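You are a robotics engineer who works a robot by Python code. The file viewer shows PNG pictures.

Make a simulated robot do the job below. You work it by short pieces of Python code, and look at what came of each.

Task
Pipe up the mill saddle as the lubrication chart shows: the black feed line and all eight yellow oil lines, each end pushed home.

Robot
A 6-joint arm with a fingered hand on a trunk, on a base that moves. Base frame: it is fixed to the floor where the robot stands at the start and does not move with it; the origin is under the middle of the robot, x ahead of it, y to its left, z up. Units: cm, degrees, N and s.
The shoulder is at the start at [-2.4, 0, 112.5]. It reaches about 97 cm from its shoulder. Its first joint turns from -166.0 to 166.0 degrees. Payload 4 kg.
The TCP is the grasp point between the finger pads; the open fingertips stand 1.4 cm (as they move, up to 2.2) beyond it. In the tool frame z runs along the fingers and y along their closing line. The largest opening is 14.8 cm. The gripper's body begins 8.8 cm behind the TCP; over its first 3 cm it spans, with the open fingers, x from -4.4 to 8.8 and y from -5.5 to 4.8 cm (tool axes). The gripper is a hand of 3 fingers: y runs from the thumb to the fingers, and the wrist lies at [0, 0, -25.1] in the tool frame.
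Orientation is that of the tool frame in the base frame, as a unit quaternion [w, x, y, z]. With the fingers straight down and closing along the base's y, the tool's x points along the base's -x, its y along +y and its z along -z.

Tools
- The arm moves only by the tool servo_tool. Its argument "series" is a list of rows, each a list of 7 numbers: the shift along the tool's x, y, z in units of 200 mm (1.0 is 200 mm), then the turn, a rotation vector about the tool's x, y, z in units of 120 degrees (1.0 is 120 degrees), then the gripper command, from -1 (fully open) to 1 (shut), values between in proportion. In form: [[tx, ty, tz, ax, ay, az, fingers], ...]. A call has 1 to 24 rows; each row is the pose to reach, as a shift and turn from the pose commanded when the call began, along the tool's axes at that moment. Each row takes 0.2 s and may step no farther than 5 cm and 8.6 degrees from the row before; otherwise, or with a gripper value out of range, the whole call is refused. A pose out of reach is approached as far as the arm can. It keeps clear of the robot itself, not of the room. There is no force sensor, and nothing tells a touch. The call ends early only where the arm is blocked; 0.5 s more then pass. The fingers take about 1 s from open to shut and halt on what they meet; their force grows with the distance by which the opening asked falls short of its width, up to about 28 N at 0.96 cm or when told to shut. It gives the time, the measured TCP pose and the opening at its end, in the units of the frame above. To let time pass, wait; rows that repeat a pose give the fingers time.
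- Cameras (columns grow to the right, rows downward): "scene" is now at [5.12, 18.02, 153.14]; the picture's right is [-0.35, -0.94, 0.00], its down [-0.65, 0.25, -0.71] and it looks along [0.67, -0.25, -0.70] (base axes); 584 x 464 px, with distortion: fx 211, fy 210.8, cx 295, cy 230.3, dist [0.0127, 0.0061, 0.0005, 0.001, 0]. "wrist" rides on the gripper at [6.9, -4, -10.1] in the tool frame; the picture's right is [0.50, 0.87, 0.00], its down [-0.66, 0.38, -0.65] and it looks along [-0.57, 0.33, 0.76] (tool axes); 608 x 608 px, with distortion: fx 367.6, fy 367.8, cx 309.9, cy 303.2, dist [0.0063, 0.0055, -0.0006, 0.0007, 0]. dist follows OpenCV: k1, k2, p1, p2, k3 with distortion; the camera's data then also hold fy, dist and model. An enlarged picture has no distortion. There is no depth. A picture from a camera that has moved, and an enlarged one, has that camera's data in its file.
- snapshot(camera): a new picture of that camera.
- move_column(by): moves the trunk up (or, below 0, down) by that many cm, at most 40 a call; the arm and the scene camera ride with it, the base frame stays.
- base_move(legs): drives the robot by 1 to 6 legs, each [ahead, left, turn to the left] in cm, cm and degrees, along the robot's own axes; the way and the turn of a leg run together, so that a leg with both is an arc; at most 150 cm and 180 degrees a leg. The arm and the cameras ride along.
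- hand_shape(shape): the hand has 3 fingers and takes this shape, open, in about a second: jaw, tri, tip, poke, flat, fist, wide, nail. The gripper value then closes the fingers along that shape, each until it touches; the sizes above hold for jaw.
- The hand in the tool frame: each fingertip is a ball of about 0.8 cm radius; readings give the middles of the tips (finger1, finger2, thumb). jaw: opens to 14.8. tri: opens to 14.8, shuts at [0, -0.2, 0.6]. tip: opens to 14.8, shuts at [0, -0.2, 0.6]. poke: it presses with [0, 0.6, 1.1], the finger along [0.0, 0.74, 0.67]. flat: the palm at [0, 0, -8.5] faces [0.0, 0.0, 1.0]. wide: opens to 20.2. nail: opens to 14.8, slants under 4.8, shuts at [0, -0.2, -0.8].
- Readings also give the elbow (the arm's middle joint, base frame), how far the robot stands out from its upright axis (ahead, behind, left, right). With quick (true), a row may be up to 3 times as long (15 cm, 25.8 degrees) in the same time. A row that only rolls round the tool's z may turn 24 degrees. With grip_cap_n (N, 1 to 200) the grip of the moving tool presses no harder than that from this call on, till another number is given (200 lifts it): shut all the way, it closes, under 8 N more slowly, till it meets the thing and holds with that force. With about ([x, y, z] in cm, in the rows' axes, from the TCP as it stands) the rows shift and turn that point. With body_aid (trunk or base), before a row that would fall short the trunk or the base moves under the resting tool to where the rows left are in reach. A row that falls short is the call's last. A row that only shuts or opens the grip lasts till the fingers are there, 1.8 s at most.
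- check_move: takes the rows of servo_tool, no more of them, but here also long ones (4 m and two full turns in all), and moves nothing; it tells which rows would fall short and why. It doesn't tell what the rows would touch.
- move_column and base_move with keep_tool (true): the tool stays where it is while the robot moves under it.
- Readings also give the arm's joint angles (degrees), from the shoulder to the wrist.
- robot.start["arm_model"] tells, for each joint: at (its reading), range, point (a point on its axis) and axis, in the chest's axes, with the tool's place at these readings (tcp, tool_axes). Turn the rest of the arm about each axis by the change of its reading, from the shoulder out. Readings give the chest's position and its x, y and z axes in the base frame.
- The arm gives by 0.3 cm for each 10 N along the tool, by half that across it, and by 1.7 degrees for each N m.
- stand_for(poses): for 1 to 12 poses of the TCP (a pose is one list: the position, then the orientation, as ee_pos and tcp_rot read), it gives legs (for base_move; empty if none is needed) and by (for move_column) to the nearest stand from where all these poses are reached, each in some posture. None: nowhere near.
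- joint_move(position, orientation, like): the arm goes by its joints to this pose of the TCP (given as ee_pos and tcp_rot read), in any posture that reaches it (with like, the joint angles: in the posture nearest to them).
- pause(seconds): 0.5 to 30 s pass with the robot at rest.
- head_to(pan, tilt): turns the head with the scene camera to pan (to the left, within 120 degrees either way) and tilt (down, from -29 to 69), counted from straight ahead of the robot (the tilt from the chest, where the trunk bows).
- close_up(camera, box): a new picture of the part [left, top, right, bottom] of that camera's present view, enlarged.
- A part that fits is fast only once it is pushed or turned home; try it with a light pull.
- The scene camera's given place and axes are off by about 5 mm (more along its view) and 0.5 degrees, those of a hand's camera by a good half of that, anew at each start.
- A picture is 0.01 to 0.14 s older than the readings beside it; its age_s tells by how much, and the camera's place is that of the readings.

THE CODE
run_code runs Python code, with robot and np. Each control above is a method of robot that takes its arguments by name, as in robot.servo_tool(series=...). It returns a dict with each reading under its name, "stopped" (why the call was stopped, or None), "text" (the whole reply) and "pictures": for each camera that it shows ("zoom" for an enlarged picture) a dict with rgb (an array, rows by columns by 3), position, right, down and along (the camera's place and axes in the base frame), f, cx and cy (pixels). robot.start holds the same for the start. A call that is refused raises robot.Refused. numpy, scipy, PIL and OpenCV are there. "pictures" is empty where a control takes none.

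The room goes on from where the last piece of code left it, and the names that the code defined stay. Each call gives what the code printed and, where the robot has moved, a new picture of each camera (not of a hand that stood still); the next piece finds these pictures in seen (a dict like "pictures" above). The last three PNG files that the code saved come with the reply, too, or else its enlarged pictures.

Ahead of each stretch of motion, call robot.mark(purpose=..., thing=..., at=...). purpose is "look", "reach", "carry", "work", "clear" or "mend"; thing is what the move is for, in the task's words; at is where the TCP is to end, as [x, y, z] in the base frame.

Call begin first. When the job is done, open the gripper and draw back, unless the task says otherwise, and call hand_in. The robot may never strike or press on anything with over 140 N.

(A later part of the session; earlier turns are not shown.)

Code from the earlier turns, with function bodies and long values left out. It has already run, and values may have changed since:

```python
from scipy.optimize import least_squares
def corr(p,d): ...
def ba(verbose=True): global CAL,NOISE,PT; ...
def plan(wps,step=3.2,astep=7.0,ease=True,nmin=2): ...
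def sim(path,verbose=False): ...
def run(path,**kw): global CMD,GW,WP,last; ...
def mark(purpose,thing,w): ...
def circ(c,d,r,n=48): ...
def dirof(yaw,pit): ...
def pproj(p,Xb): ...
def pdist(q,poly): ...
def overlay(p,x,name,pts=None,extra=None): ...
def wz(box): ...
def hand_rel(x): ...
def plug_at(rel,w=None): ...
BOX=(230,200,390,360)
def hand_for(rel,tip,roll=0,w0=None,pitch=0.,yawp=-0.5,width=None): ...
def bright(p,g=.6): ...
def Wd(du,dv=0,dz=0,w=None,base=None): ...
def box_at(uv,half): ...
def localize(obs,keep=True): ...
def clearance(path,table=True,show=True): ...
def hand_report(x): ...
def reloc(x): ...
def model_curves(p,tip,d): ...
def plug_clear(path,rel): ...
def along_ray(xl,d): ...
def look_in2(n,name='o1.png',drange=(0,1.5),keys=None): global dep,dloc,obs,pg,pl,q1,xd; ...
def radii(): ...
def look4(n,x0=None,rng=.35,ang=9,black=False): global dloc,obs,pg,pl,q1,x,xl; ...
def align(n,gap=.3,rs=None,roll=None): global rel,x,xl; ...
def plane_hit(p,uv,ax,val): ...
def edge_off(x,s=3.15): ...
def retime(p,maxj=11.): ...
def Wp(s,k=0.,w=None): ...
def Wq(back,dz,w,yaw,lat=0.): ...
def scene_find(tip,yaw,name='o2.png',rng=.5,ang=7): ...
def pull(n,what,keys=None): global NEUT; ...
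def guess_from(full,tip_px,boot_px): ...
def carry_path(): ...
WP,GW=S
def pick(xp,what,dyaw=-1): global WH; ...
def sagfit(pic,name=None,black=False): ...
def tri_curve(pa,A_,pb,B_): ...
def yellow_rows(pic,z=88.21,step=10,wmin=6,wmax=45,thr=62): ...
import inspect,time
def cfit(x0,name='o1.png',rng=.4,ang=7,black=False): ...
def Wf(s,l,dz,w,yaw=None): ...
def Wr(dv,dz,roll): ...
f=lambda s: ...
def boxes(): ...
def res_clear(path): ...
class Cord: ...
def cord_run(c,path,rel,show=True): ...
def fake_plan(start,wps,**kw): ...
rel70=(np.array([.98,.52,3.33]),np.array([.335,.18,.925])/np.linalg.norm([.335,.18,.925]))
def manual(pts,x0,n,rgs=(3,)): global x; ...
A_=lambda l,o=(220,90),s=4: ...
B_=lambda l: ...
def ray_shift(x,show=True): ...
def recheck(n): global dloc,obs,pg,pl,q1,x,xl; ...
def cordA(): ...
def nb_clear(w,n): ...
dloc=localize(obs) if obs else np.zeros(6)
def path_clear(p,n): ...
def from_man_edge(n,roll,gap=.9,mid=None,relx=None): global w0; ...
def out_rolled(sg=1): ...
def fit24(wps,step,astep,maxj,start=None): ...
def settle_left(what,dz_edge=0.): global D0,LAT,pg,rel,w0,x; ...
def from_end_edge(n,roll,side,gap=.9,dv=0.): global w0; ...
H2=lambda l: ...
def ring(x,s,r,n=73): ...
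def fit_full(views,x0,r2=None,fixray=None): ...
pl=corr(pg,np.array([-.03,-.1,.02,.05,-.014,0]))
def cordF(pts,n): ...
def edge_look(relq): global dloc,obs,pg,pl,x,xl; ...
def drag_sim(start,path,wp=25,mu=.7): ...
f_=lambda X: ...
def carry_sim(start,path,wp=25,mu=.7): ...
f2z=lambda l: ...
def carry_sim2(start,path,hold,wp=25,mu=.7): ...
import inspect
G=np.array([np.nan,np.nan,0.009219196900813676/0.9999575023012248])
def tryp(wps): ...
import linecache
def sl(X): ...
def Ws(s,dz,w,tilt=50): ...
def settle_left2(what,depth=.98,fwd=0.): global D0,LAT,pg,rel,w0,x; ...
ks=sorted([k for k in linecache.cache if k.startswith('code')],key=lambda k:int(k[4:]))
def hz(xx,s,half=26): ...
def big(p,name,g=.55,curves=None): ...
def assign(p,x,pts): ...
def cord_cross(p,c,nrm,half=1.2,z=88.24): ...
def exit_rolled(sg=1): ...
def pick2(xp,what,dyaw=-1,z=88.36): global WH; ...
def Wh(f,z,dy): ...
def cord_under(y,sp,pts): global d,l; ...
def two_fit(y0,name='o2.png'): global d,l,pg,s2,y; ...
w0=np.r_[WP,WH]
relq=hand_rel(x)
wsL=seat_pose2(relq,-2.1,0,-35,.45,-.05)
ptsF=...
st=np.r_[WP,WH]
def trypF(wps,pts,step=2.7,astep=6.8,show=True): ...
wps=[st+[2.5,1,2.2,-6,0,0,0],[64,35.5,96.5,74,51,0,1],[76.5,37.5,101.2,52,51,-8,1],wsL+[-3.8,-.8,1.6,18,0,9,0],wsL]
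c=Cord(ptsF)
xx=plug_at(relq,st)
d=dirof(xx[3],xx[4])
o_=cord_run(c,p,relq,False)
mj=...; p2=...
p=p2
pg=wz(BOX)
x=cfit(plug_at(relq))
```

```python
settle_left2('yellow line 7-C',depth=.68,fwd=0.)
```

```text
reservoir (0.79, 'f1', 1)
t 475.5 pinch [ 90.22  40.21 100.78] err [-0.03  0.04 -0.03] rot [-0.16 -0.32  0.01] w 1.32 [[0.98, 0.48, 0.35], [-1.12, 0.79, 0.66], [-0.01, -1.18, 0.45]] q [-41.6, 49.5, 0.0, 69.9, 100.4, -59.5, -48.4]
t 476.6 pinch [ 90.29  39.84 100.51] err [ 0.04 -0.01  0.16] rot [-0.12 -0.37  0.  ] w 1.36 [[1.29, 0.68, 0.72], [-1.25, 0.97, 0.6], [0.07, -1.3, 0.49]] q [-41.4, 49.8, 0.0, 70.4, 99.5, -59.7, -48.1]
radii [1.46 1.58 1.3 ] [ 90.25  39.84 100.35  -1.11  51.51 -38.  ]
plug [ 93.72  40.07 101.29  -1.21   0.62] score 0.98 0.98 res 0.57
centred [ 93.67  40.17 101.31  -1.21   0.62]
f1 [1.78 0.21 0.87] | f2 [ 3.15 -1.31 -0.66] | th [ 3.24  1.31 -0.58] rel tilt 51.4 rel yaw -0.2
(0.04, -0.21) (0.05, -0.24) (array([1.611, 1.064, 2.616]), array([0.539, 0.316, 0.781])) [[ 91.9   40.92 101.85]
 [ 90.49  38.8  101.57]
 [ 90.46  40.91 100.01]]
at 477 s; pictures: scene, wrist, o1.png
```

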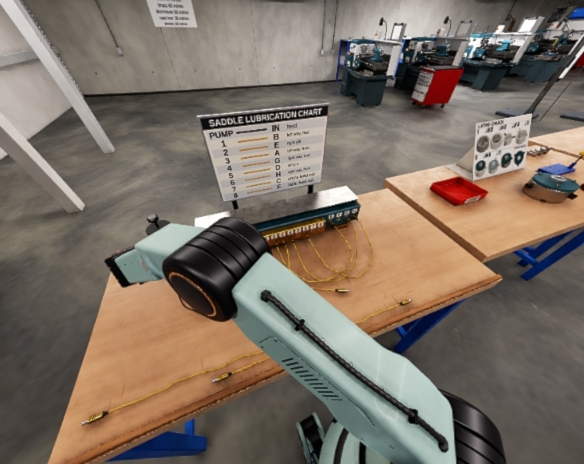

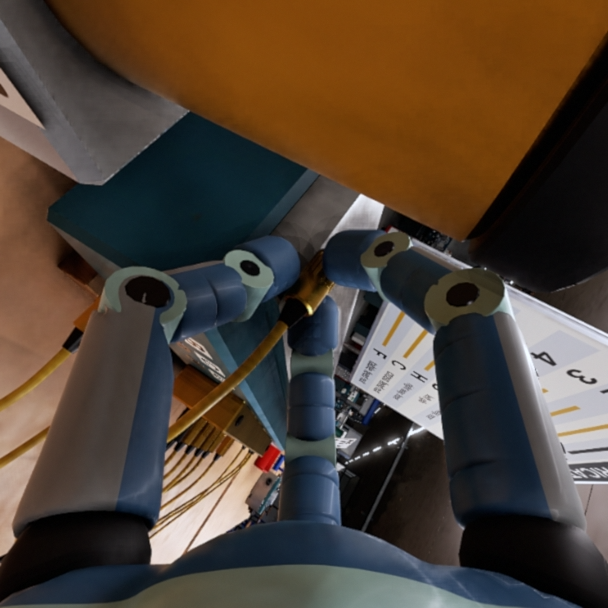

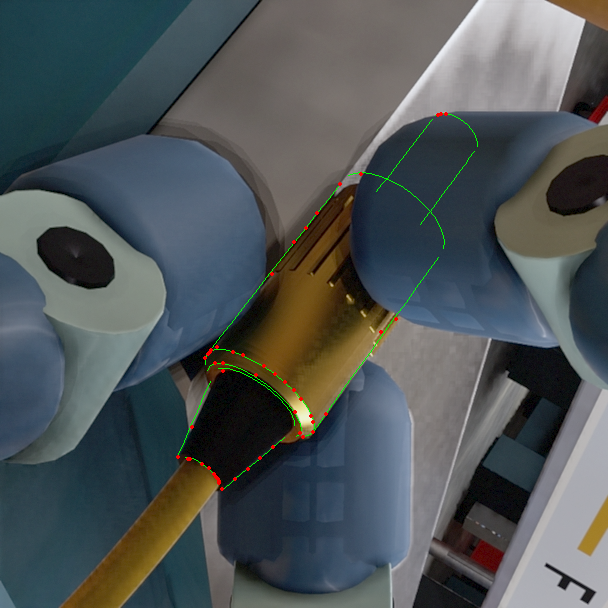

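```python
for roll in(-36,-30,-24,-18):
    w=hand_for(rel70,PT['C']+[1.3,0,0],roll,width=.6);w2=w.copy();w2[6]=2.0
    print(roll,nb_clear(w,'C'),'| open',nb_clear(w2,'C'),{k:v for k,v in clearance([w],show=False).items() if 'plug' not in k},sim([w])['end'])
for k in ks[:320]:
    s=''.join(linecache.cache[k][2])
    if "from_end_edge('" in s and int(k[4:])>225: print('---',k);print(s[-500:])
wt,p=from_end_edge('C',-24,1,dv=-.5);print(p.round(1))
```

```text
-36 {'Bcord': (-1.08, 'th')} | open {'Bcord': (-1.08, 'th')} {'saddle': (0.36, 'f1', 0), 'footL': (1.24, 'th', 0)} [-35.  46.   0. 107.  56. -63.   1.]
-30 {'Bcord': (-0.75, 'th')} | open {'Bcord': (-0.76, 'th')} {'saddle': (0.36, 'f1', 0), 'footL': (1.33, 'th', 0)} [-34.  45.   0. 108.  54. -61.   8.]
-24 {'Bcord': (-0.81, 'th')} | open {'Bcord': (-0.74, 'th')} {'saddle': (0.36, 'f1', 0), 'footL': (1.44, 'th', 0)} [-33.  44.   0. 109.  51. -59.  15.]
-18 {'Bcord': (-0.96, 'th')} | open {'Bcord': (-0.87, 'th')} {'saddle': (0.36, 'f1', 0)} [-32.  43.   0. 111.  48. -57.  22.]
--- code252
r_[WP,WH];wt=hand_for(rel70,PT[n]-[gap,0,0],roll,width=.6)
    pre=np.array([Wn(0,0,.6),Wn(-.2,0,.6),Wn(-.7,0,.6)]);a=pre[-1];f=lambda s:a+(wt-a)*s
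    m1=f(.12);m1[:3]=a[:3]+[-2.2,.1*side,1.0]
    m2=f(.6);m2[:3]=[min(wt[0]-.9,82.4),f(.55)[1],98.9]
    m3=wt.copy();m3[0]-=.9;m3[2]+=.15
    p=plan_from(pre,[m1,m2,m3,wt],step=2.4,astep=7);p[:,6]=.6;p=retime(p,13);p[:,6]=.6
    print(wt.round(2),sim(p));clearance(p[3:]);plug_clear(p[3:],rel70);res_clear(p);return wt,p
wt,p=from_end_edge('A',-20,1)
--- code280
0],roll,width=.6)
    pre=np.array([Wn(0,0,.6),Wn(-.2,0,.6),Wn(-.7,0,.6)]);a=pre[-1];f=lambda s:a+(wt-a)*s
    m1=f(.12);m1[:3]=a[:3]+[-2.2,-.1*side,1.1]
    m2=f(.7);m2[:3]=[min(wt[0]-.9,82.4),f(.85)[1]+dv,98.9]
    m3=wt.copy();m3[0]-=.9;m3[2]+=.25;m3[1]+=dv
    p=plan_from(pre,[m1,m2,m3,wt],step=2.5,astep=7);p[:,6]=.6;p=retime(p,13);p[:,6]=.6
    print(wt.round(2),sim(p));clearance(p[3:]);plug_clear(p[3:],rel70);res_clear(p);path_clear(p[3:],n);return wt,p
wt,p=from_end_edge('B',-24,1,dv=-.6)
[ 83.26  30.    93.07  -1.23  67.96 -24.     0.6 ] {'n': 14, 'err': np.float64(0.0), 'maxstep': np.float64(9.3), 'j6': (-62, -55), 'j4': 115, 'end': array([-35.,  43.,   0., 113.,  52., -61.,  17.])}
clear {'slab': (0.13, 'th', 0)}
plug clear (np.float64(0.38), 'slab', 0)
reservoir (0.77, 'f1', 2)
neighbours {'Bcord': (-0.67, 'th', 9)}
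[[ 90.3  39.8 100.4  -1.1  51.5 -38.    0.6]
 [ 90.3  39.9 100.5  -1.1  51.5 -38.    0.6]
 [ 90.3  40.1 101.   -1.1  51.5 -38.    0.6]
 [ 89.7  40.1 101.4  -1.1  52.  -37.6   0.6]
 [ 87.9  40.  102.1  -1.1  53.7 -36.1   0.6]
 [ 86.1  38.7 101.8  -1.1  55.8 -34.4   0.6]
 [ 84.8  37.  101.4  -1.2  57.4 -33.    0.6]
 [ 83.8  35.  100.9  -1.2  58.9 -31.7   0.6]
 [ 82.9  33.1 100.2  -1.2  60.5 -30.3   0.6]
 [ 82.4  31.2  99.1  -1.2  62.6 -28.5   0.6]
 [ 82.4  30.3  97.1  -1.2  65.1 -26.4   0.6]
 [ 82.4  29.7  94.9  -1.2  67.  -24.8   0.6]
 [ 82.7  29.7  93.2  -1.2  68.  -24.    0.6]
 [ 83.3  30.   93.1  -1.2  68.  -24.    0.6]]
at 477 s; pictures: none, as the robot has not moved
```

```python
WH=.6;mark('carry','yellow line 7-C: to port C',wt)
run(p,grip_cap_n=9);print(radii());time.sleep(.4);rel=rel70;look4('C');ray_shift(x)
pt_=hz(x,.9);pr_=hz(x,3.9);big(pt_,'o2.png');big(pr_,'o3.png')
```

```text
t 480.1 pinch [83.25 29.87 92.85] err [-0.01 -0.13 -0.22] rot [ 0.09  0.23 -0.27] w 1.19 [[1.08, 0.46, 0.47], [-1.2, 0.66, 0.55], [-0.03, -1.21, 0.46]] q [-34.5, 42.6, 0.0, 113.2, 51.9, -61.0, 16.5]
[1.17 1.37 1.21]
plug [86.57 29.86 93.79 -0.94  2.79] score 0.76 0.74 res 0.53
f1 [2.57 0.42 1.16] | f2 [ 3.27 -0.9  -0.57] | th [ 3.35  1.3  -0.46] rel tilt 65.0 rel yaw -0.7
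loc [ 0.008 -0.142 -0.033  0.054  0.004 -0.003] sd [0.024 0.028 0.068] chi [ 0.  -0.3]
['C'] tip to hole [0.82 0.31 0.01] yaw,pitch [-0.9  2.8] rel [0.86 0.8  3.3 ]
scene fix []
ray shift -0.14 [1.13 1.18 1.34] ray [ 0.61 -0.73 -0.32]
at 480 s; pictures: scene, wrist, o1.png, o2.png, o3.png
```

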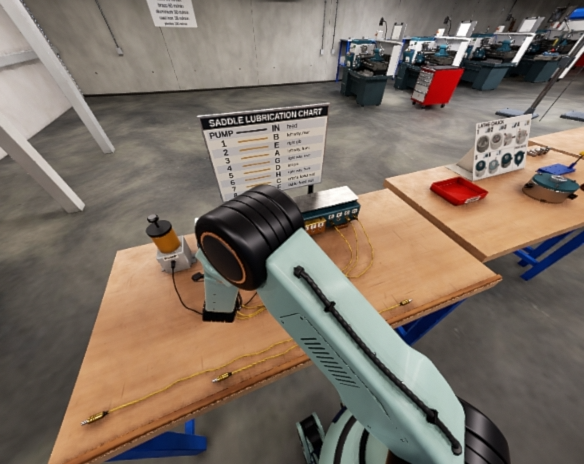

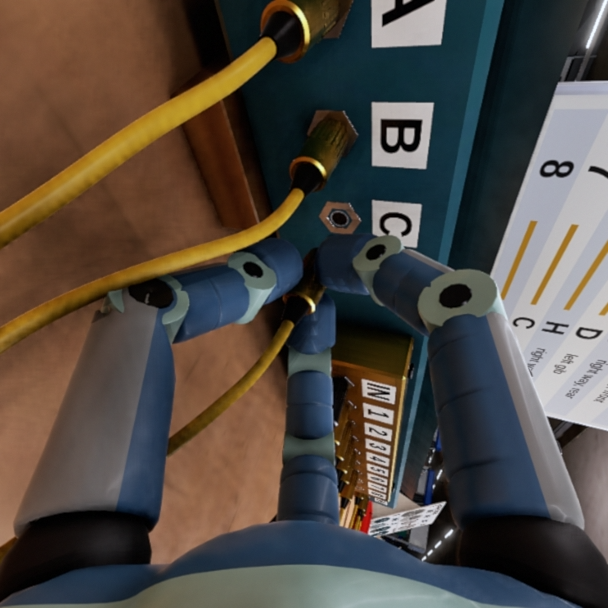

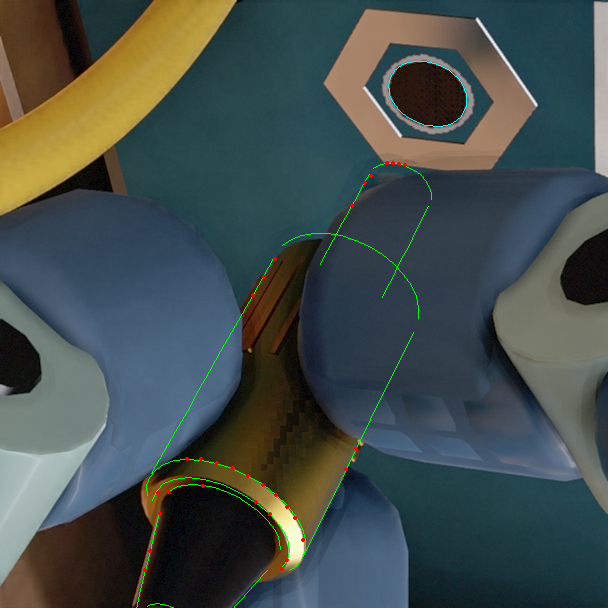

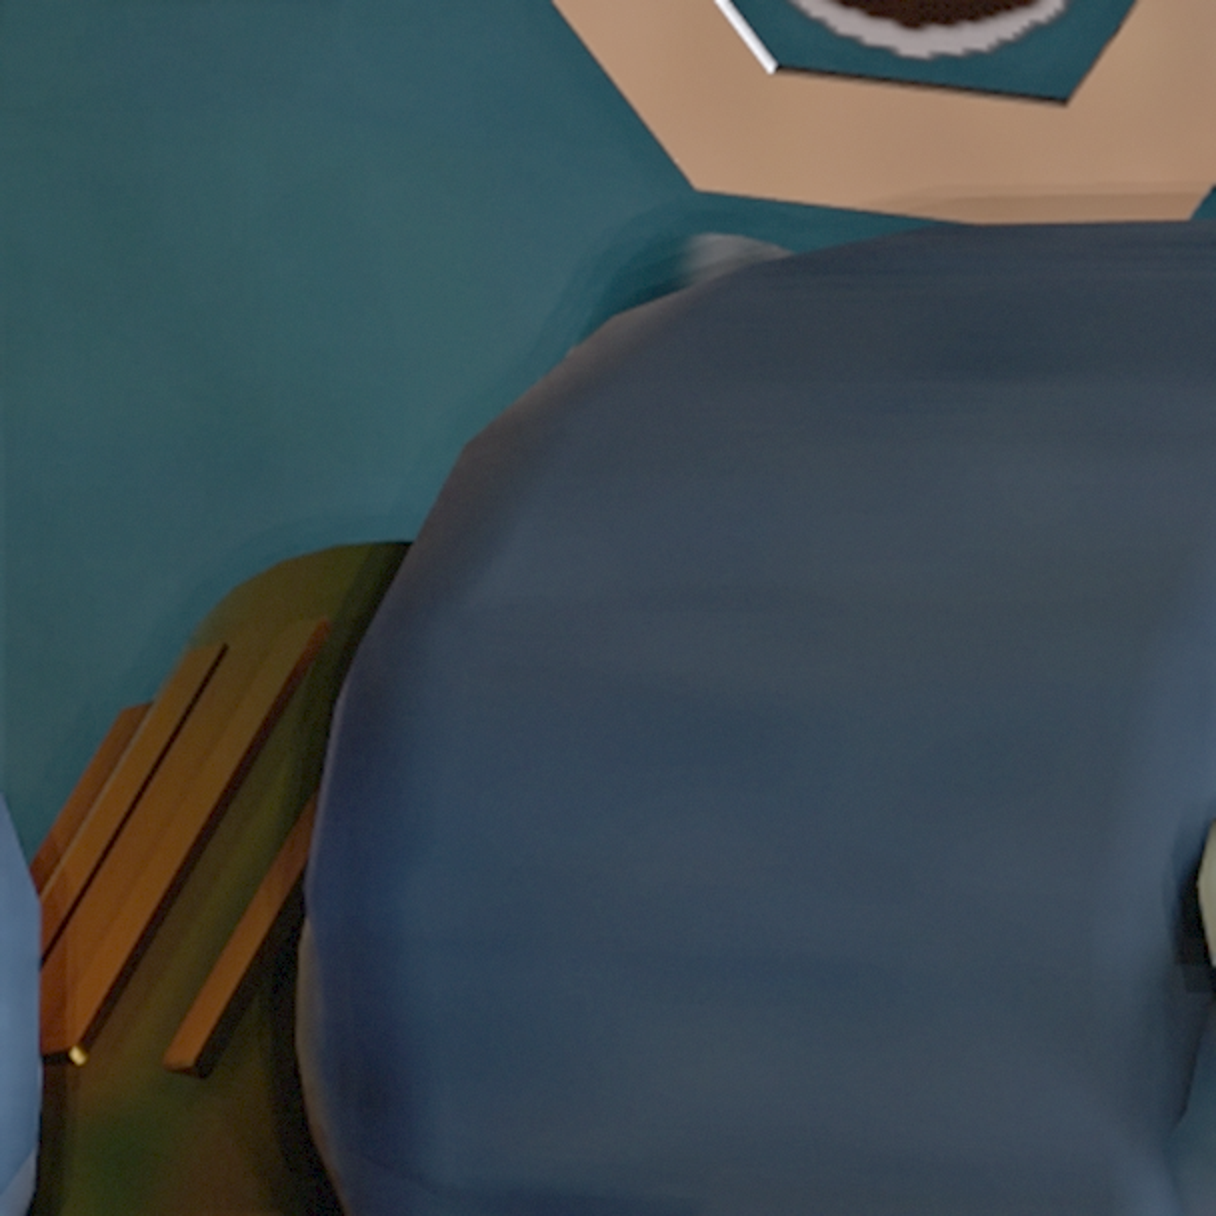

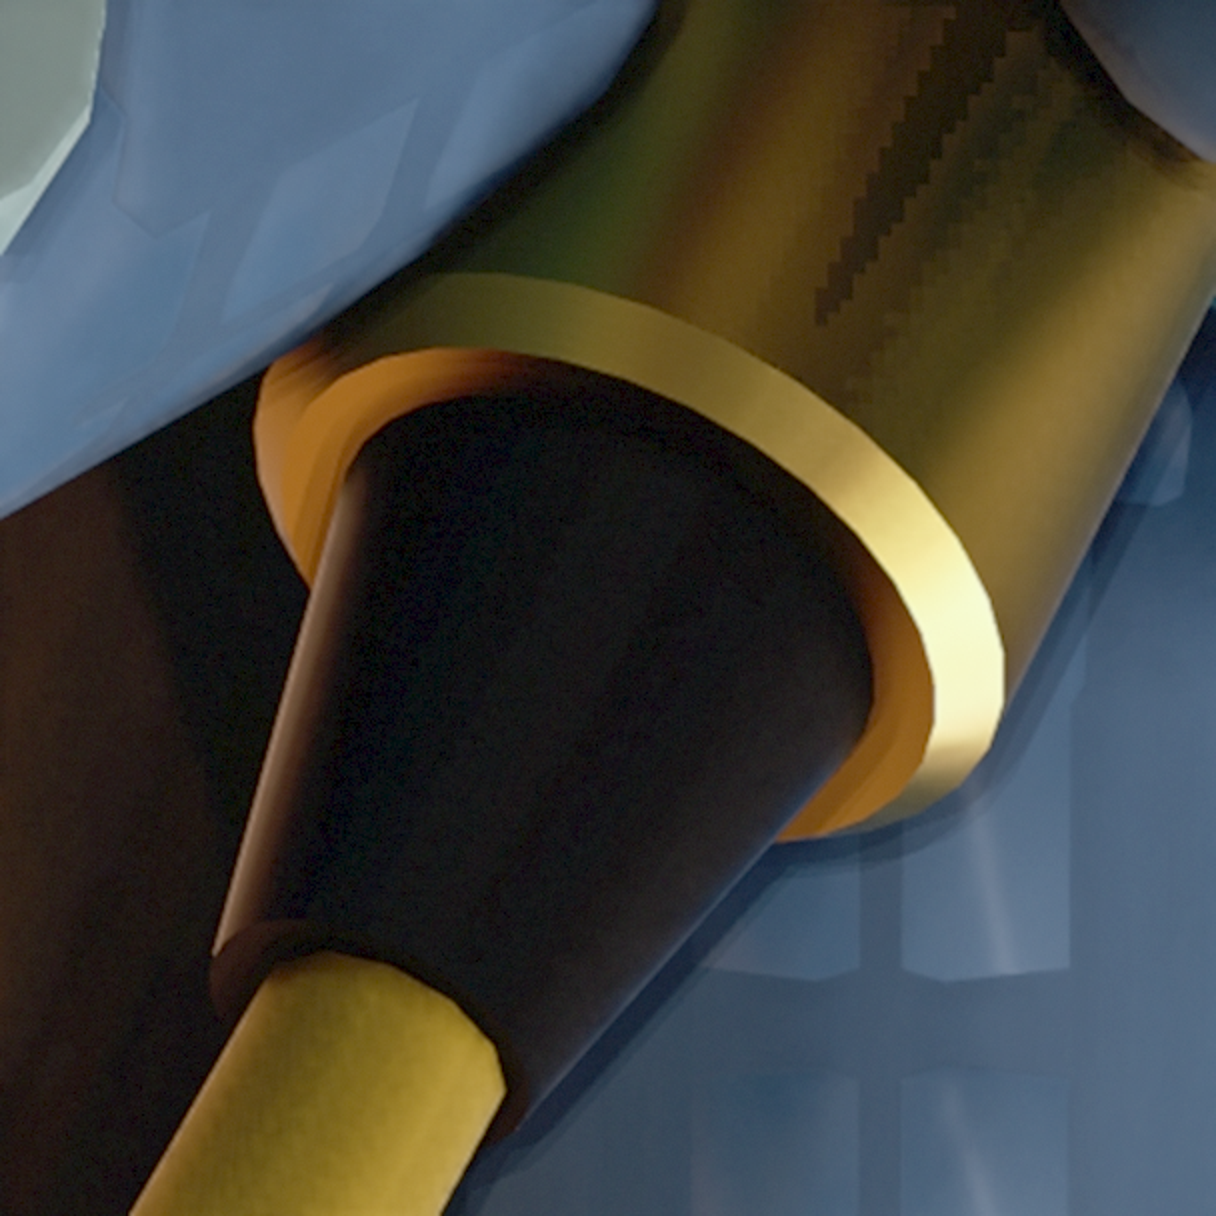

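```python
vt=assign(pt_,x,[('end',[(700,234),(740,236),(785,249)]),('front',[(215,605),(250,577),(300,555),(350,545),(405,541)]),('body',[(172,672),(190,645)])])
vr=assign(pr_,x,[('ch1',[(430,273),(490,272),(560,281),(640,303),(720,337),(800,385),(880,447),(945,520),(988,592),(1004,660),(1002,715),(985,760),(955,790),(262,390),(255,430),(261,480)]),
 ('ch2',[(345,375),(400,354),(460,347),(530,355),(610,376),(700,415),(780,465),(850,527),(905,600),(932,675),(932,735),(905,790),(860,822),(800,839)]),
 ('body',[(1205,320),(1130,465),(1060,600),(1015,690)]),('boot',[(845,760),(700,920),(545,1100)]),('boot',[(340,495),(280,715),(220,935)])])
xm=fit_full([(pt_,vt),(pr_,vr)],x);hand_report(xm);x_auto=x.copy();x=xm;ray_shift(x)
xl=reloc(x);print('tip to hole',(PT['C']-xl[:3]).round(2),xl[3:].round(1),hand_rel(x))
overlay(bright(pl),xl,'o1.png',extra=[circ(PT['C'],np.array([1.,0,0]),.345)])
```

```text
[86.414 29.885 93.817 -3.256  2.355  3.861  0.551] [0.016 0.015 0.01  0.111 0.112 0.003 0.002] 0.43
f1 [2.45 0.33 1.06] | f2 [ 3.07 -1.01 -0.68] | th [ 3.22  1.19 -0.58] rel tilt 66.3 rel yaw -2.6
ray shift 0.04 [1.14 1.19 1.33] ray [ 0.6  -0.73 -0.32]
tip to hole [ 0.97  0.28 -0.02] [-3.2  2.4] (array([0.837, 0.788, 3.146]), array([0.325, 0.241, 0.915]))
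at 480 s; pictures: o1.png
```

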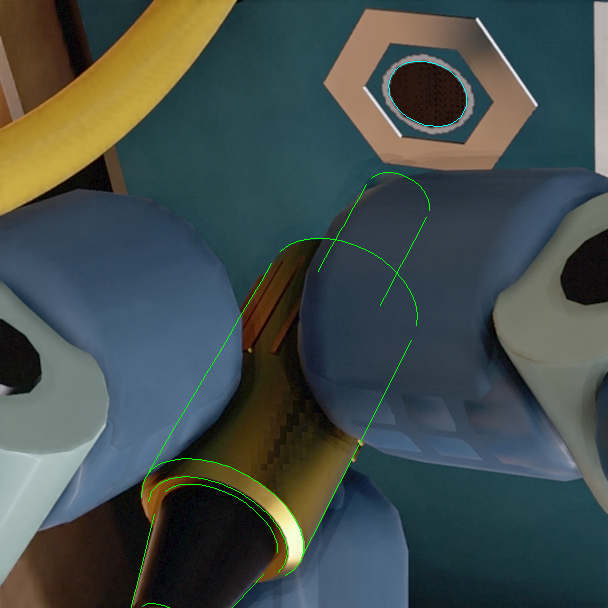

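```python
mark('carry','yellow line 7-C: line up with port C',WP+[.65,.28,0,0,0,0]);align('C',gap=.35,rs=0.);recheck('C')
pt_=hz(x,.5);pr_=hz(x,3.9);big(pt_,'o2.png',curves=[c for k,c in model_curves(pt_,x[:3],dirof(*x[3:])).items()]);big(pr_,'o3.png',curves=[c for k,c in model_curves(pr_,x[:3],dirof(*x[3:])).items()])
```

```text
[ 83.85  30.14  93.18   2.5   65.37 -24.     0.6 ]
clear {'plugB': (1.45, 'th', 1)}
t 480.8 pinch [83.81 30.03 93.09] err [-0.04 -0.1  -0.09] rot [-0.19 -0.21 -0.11] w 1.19 [[1.08, 0.46, 0.47], [-1.2, 0.66, 0.55], [-0.03, -1.21, 0.46]] q [-33.1, 41.2, 0.0, 113.6, 48.8, -57.3, 15.5]
C [ 0.  -0.2  0.1] 0.403 0.339 False | 
loc [0. 0. 0. 0. 0. 0.] sd [0.07 0.07 0.07] chi []
tip to hole [ 0.51  0.09 -0.12] [-0.4  0.4]
at 481 s; pictures: scene, wrist, o1.png, o2.png, o3.png
```

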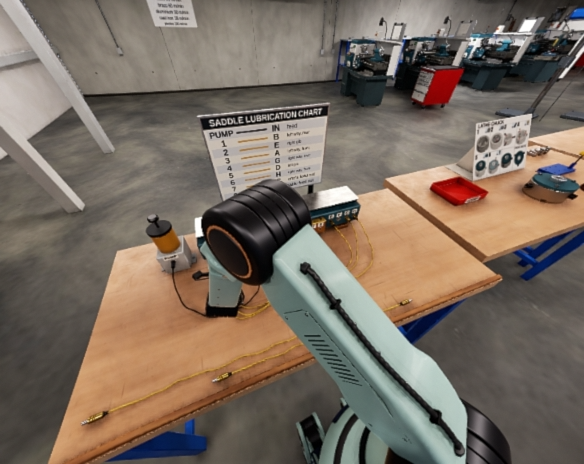

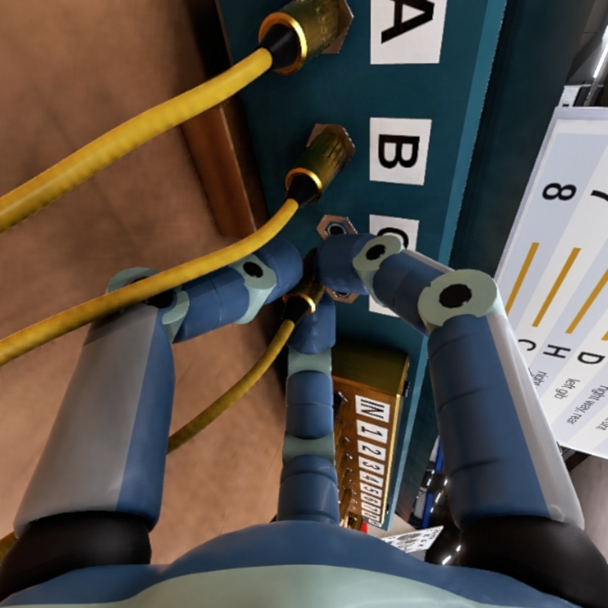

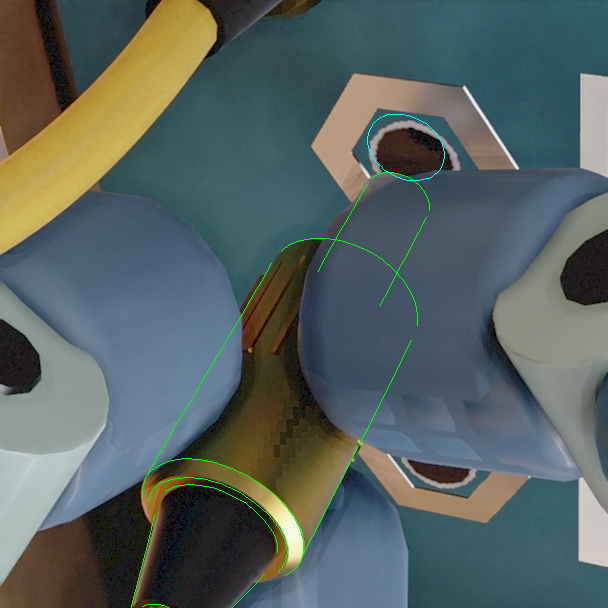

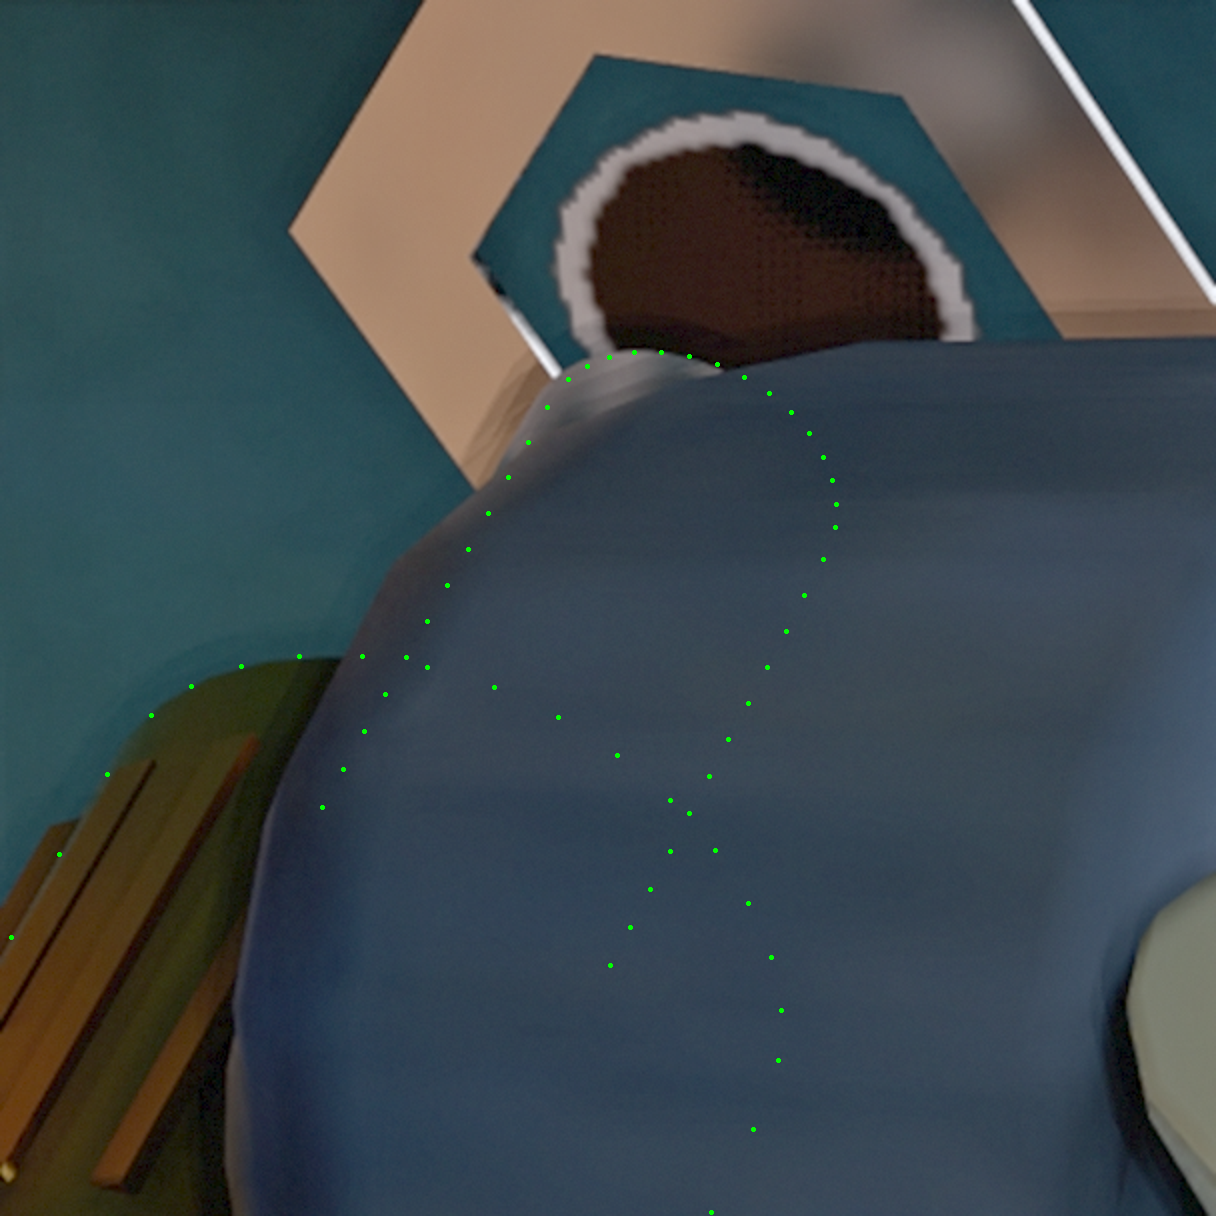

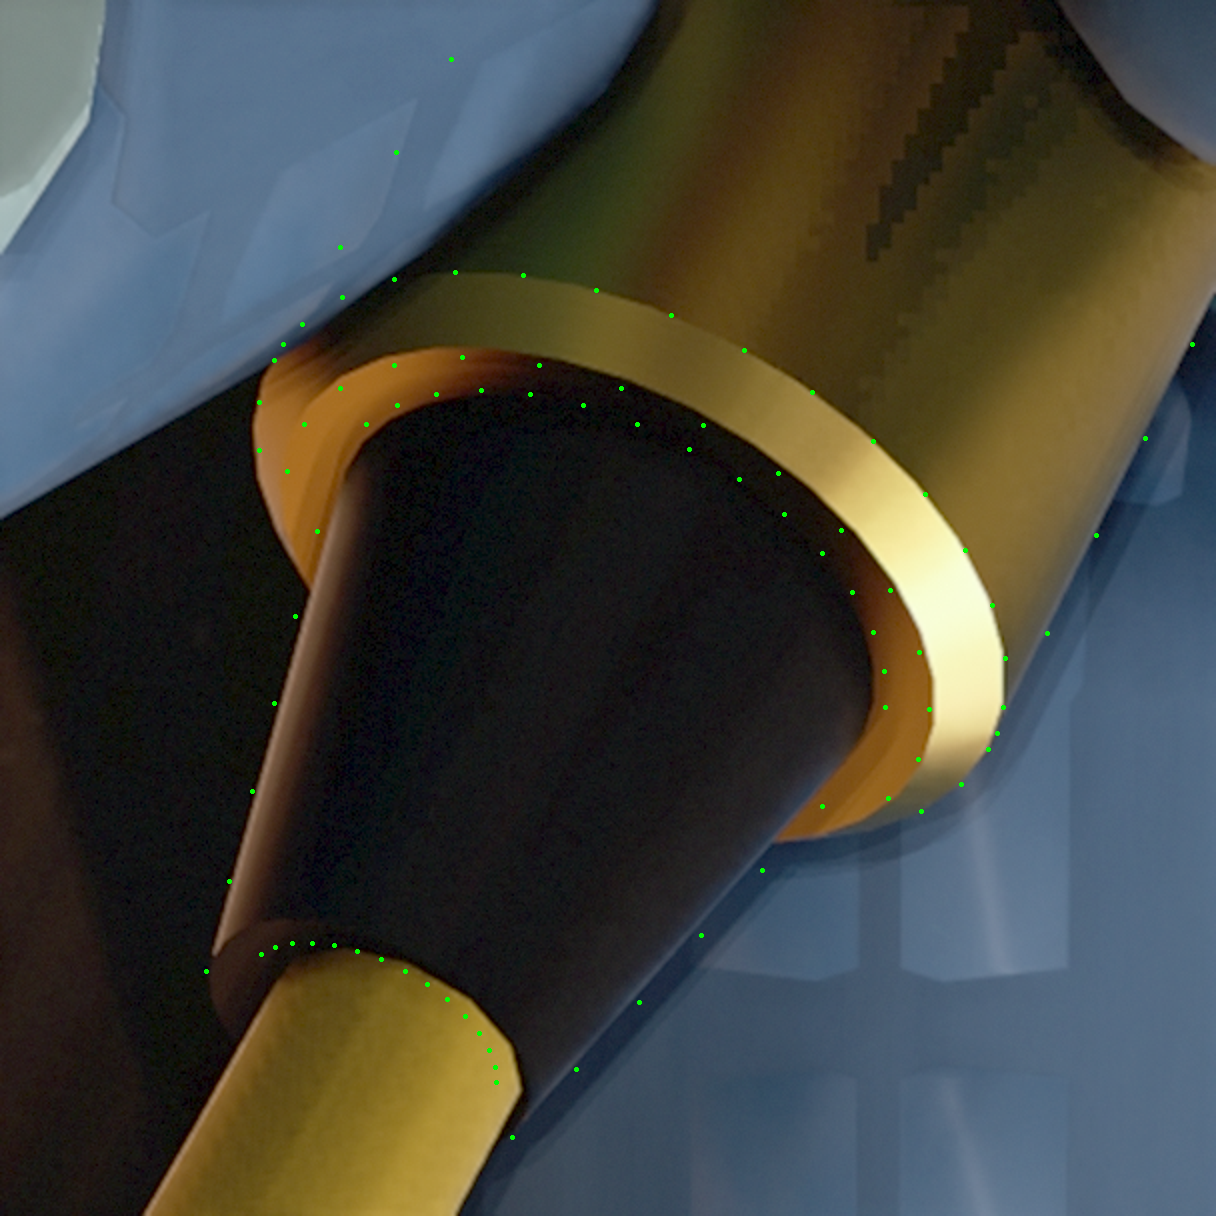

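```python
full=wz((0,0,608,608));uv=pproj(full,PT['D'])[0];pD=wz(box_at(uv,26));big(pD,'o1.png')
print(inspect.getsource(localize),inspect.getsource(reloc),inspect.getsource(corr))
```

```text
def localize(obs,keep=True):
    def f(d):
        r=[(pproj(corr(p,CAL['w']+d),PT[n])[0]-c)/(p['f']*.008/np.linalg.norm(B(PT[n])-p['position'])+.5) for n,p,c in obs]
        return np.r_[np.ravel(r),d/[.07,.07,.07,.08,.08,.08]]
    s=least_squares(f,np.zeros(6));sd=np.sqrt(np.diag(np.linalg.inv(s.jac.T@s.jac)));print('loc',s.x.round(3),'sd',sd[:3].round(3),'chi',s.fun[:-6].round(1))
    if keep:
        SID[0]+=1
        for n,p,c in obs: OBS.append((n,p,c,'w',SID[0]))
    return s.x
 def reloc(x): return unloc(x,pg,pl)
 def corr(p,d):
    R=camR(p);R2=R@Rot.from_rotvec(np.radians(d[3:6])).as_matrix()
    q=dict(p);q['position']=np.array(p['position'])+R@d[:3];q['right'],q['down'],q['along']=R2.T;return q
at 481 s; pictures: o1.png
```

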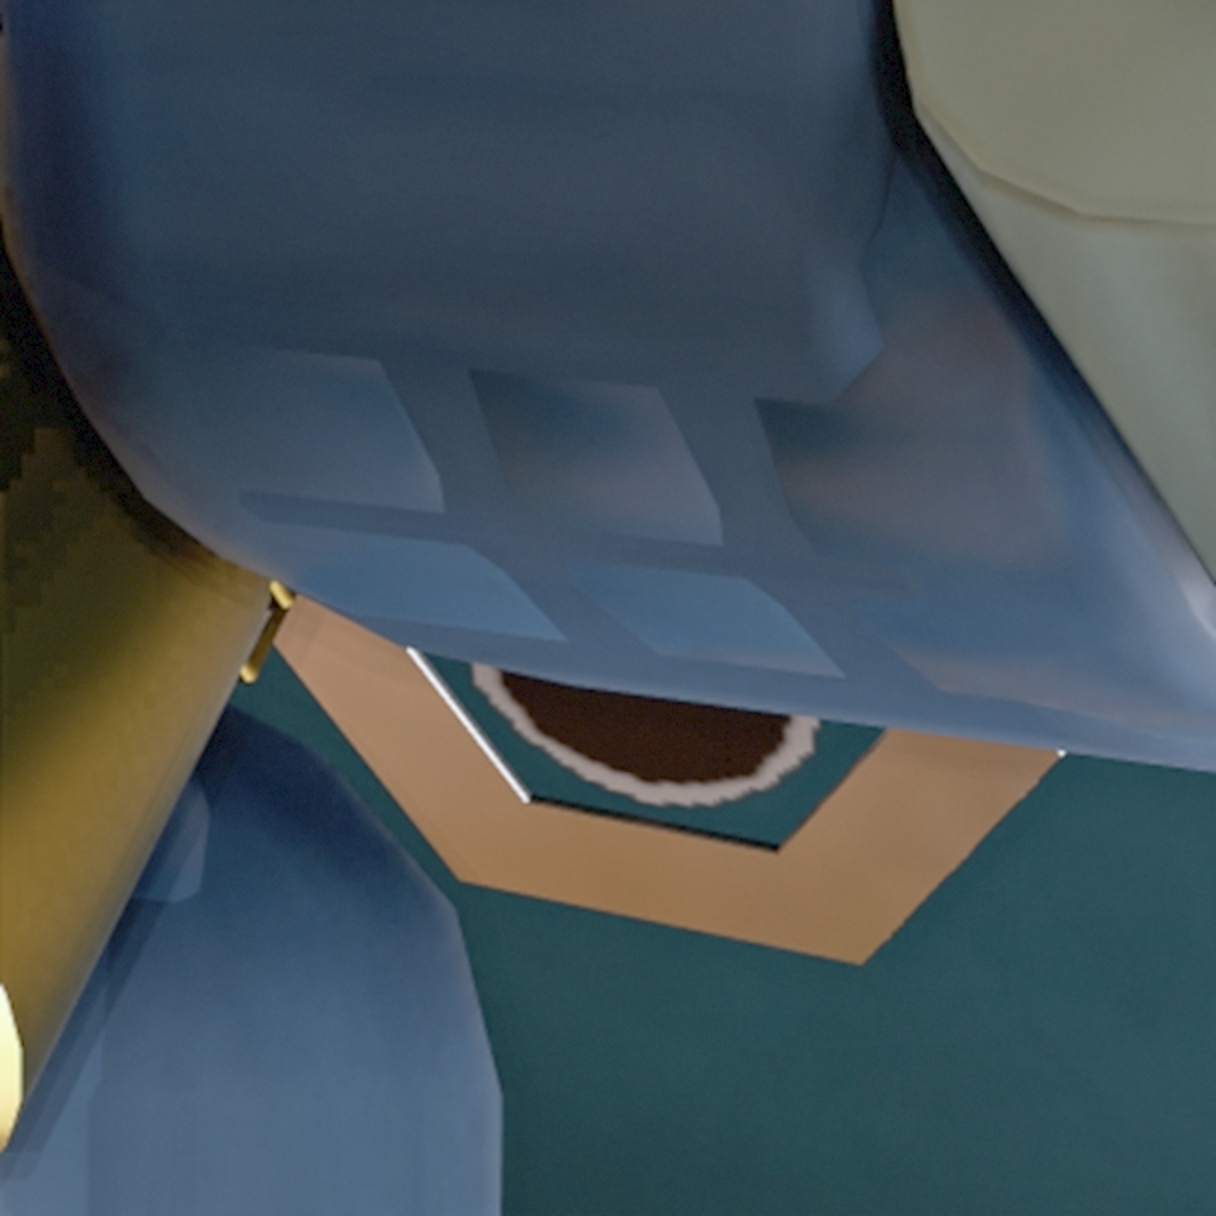

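```python
def loc_rims(views):
    global dloc,pl,xl
    def f(dd):
        r=[]
        for n,p,pts in views:
            poly=pproj(corr(p,dd[:6]),circ73(PT[n],dd[6]));r+=[pdist(np.array(q,float),poly)/2. for q in H2(pts)]
        return np.r_[r,dd[:6]/[.07,.07,.07,.08,.08,.08],(dd[6]-.337)/.004]
    s=least_squares(f,np.r_[np.zeros(6),.337],x_scale=[.1]*6+[.01]);dloc=s.x[:6];pl=corr(pg,dloc);xl=reloc(x)
    print(s.x.round(3),np.sqrt(np.diag(np.linalg.inv(s.jac.T@s.jac)))[:3].round(3),np.abs(s.fun[:-7]).mean().round(2),'tip to hole',(PT[views[0][0]]-xl[:3]).round(2),xl[3:].round(1))
def circ73(c,r): an=np.linspace(0,2*np.pi,145);return c+r*np.c_[G[2]*np.cos(an),np.cos(an),np.sin(an)]
loc_rims([('C',pt_,[(605,335),(590,285),(592,235),(608,195),(640,165),(690,149),(740,146),(800,160),(860,195),(905,240),(932,290),(942,335)]),
 ('D',pD,[(502,676),(530,712),(570,746),(620,772),(675,783),(725,779),(765,758),(787,722)])])
overlay(bright(pl,.45),xl,'o1.png',extra=[circ(PT['C'],np.array([1.,0,0]),.34),circ(PT['D'],np.array([1.,0,0]),.34)])
```

```text
[-0.058 -0.09  -0.103 -0.006 -0.059  0.039  0.34 ] [0.02  0.024 0.037] 0.35 tip to hole [ 0.53 -0.05 -0.06] [-0.4  0.4]
at 481 s; pictures: o1.png
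```

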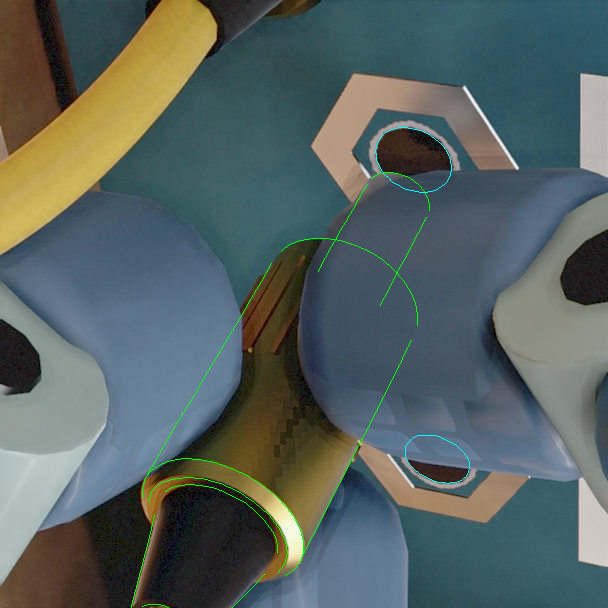

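```python
def feed(n,what,rs=0.):
    global w0
    e=PT[n]-along_ray(xl,rs)[:3];w0=np.r_[WP,WH];gap=e[0]
    mark('work',what+': push home',Wd(gap+1.3,e[1],e[2]))
    run([Wd(max(gap-.25,.05),e[1],e[2]),Wd(gap,e[1],e[2]),Wd(gap+.3,e[1],e[2]),Wd(gap+.6,e[1],e[2])],grip_cap_n=9)
    w0=Wd(gap,e[1],e[2]);time.sleep(.2);look_in2(n,'o1.png',(-.1,.9))
def home(n,push=2.4):
    global WH
    WH=0.;run([Wp(s,k,WH) for s,k in((.75,.2),(1.1,.5),(1.5,.8),(1.9,1),(push,1))],grip_cap_n=21);time.sleep(.2);look_in2(n,'o2.png',(.6,1.5))
feed('C','yellow line 7-C');pt_=hz(plug_at(rel),.9,32);big(pt_,'o2.png')
```

```text
t 482.1 pinch [84.81 29.96 93.16] err [-0.16 -0.13  0.05] rot [-0.13 -0.24 -0.2 ] w 1.22 [[0.99, 0.42, 0.44], [-1.21, 0.6, 0.61], [-0.03, -1.21, 0.46]] q [-32.3, 41.7, 0.0, 111.8, 48.7, -56.2, 14.6]
loc [0. 0. 0. 0. 0. 0.] sd [0.07 0.07 0.07] chi []
C depth 0.42 yaw,pitch [ 2.8 -1.6] off [-0.   -0.01] score 0.39
f1 [2.43 0.2  1.11] | f2 [ 3.   -1.05 -0.63] | th [ 3.06  1.11 -0.46] rel tilt 67.0 rel yaw 0.7
cam [76.62 40.01 98.68]
at 482 s; pictures: scene, wrist, o1.png, o2.png
```

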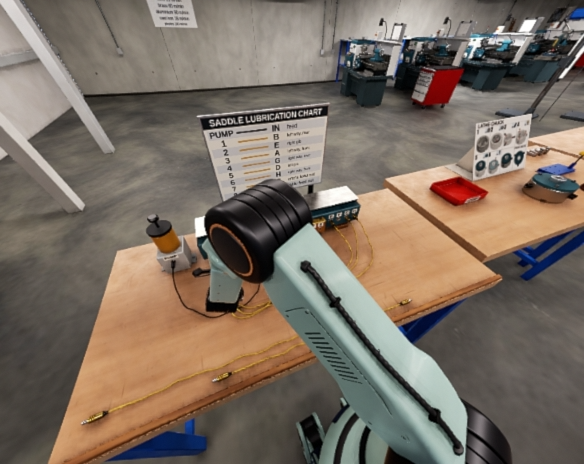

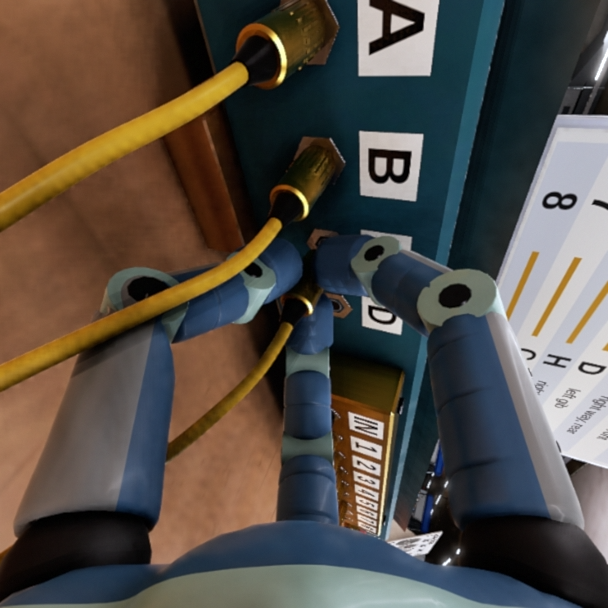

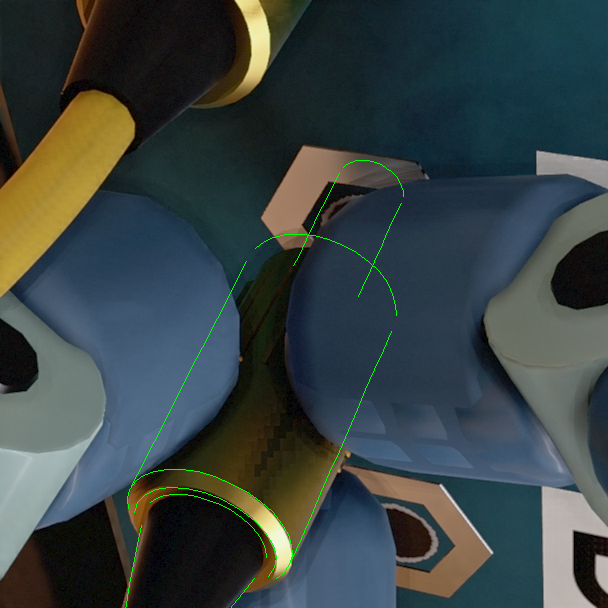

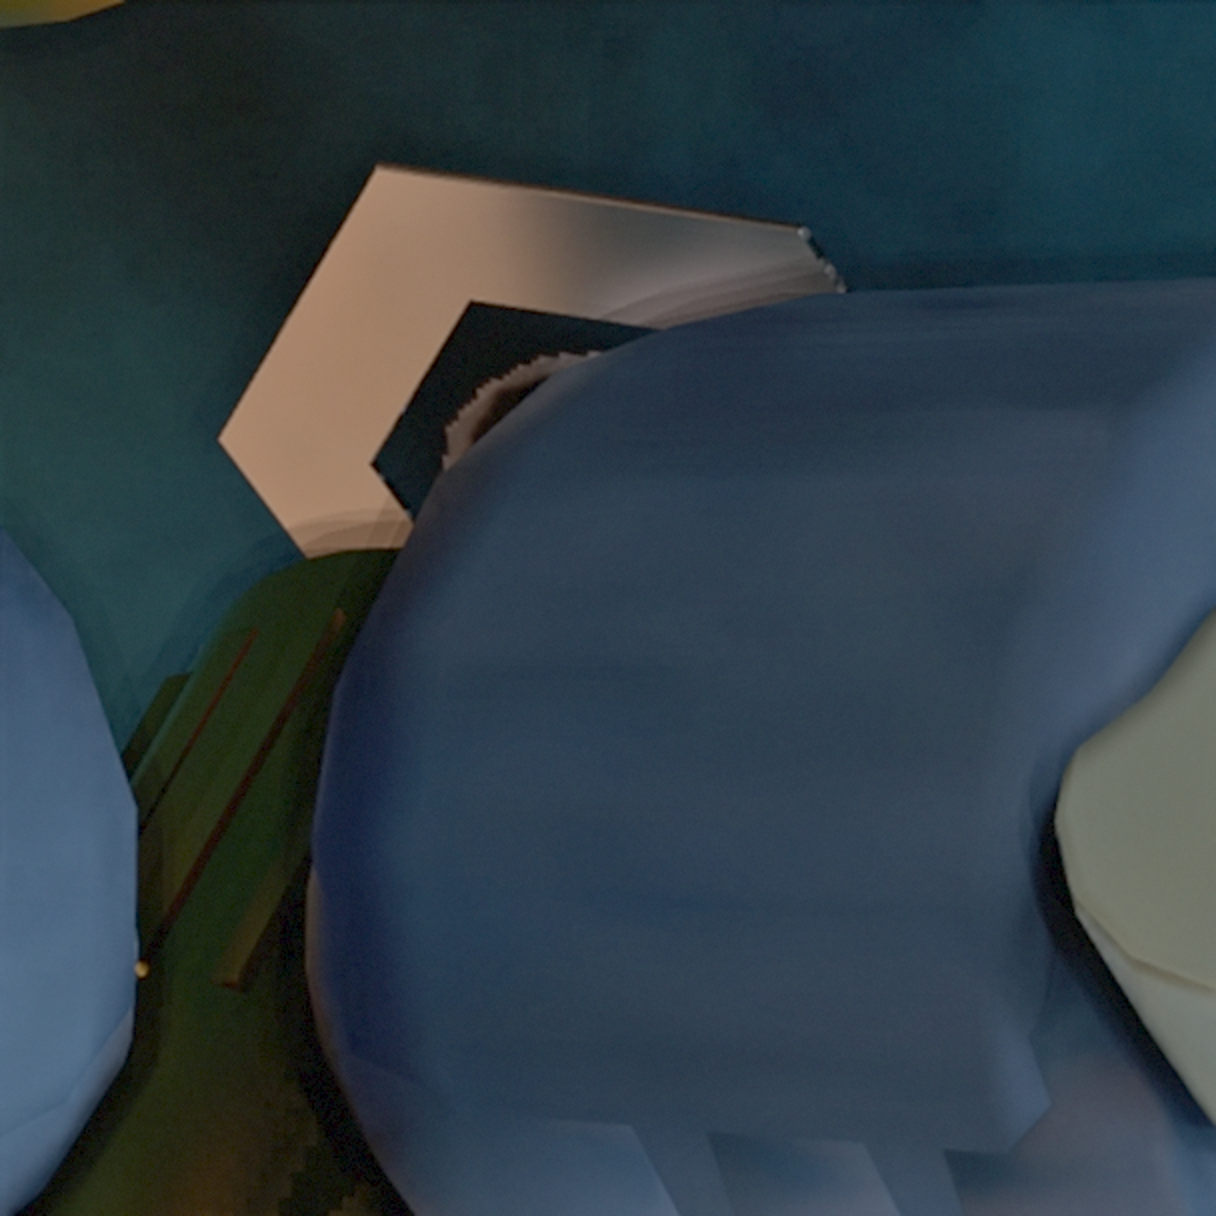

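```python
pDl=corr(pD,np.array([-0.058,-0.09,-0.103,-0.006,-0.059,0.039]))
for du in(0,-.03,-.06):
    Q=np.array([plane_hit(pDl,q,0,PT['D'][0]+du)-PT['D'] for q in H2([(460,880),(862,965),(529,800),(779,851),(1063,753)])]);print(du,np.hypot(Q[:,1],Q[:,2]).round(3),np.degrees(np.arctan2(Q[:,2],Q[:,1])).round(1))
pr_=hz(plug_at(rel),3.9);big(pr_,'o1.png');uv=pproj(wz((0,0,608,608)),PT['D'])[0];pD2=wz(box_at(uv,26));big(pD2,'o2.png')
```

```text
0 [0.949 0.947 0.574 0.575 0.953] [-150.1  150.1 -150.1  149.1   89. ]
-0.03 [0.911 0.922 0.536 0.551 0.964] [-149.6  148.3 -149.4  146.2   86.9]
-0.06 [0.872 0.897 0.499 0.528 0.976] [-149.2  146.5 -148.5  143.    84.9]
at 482 s; pictures: o1.png, o2.png
```

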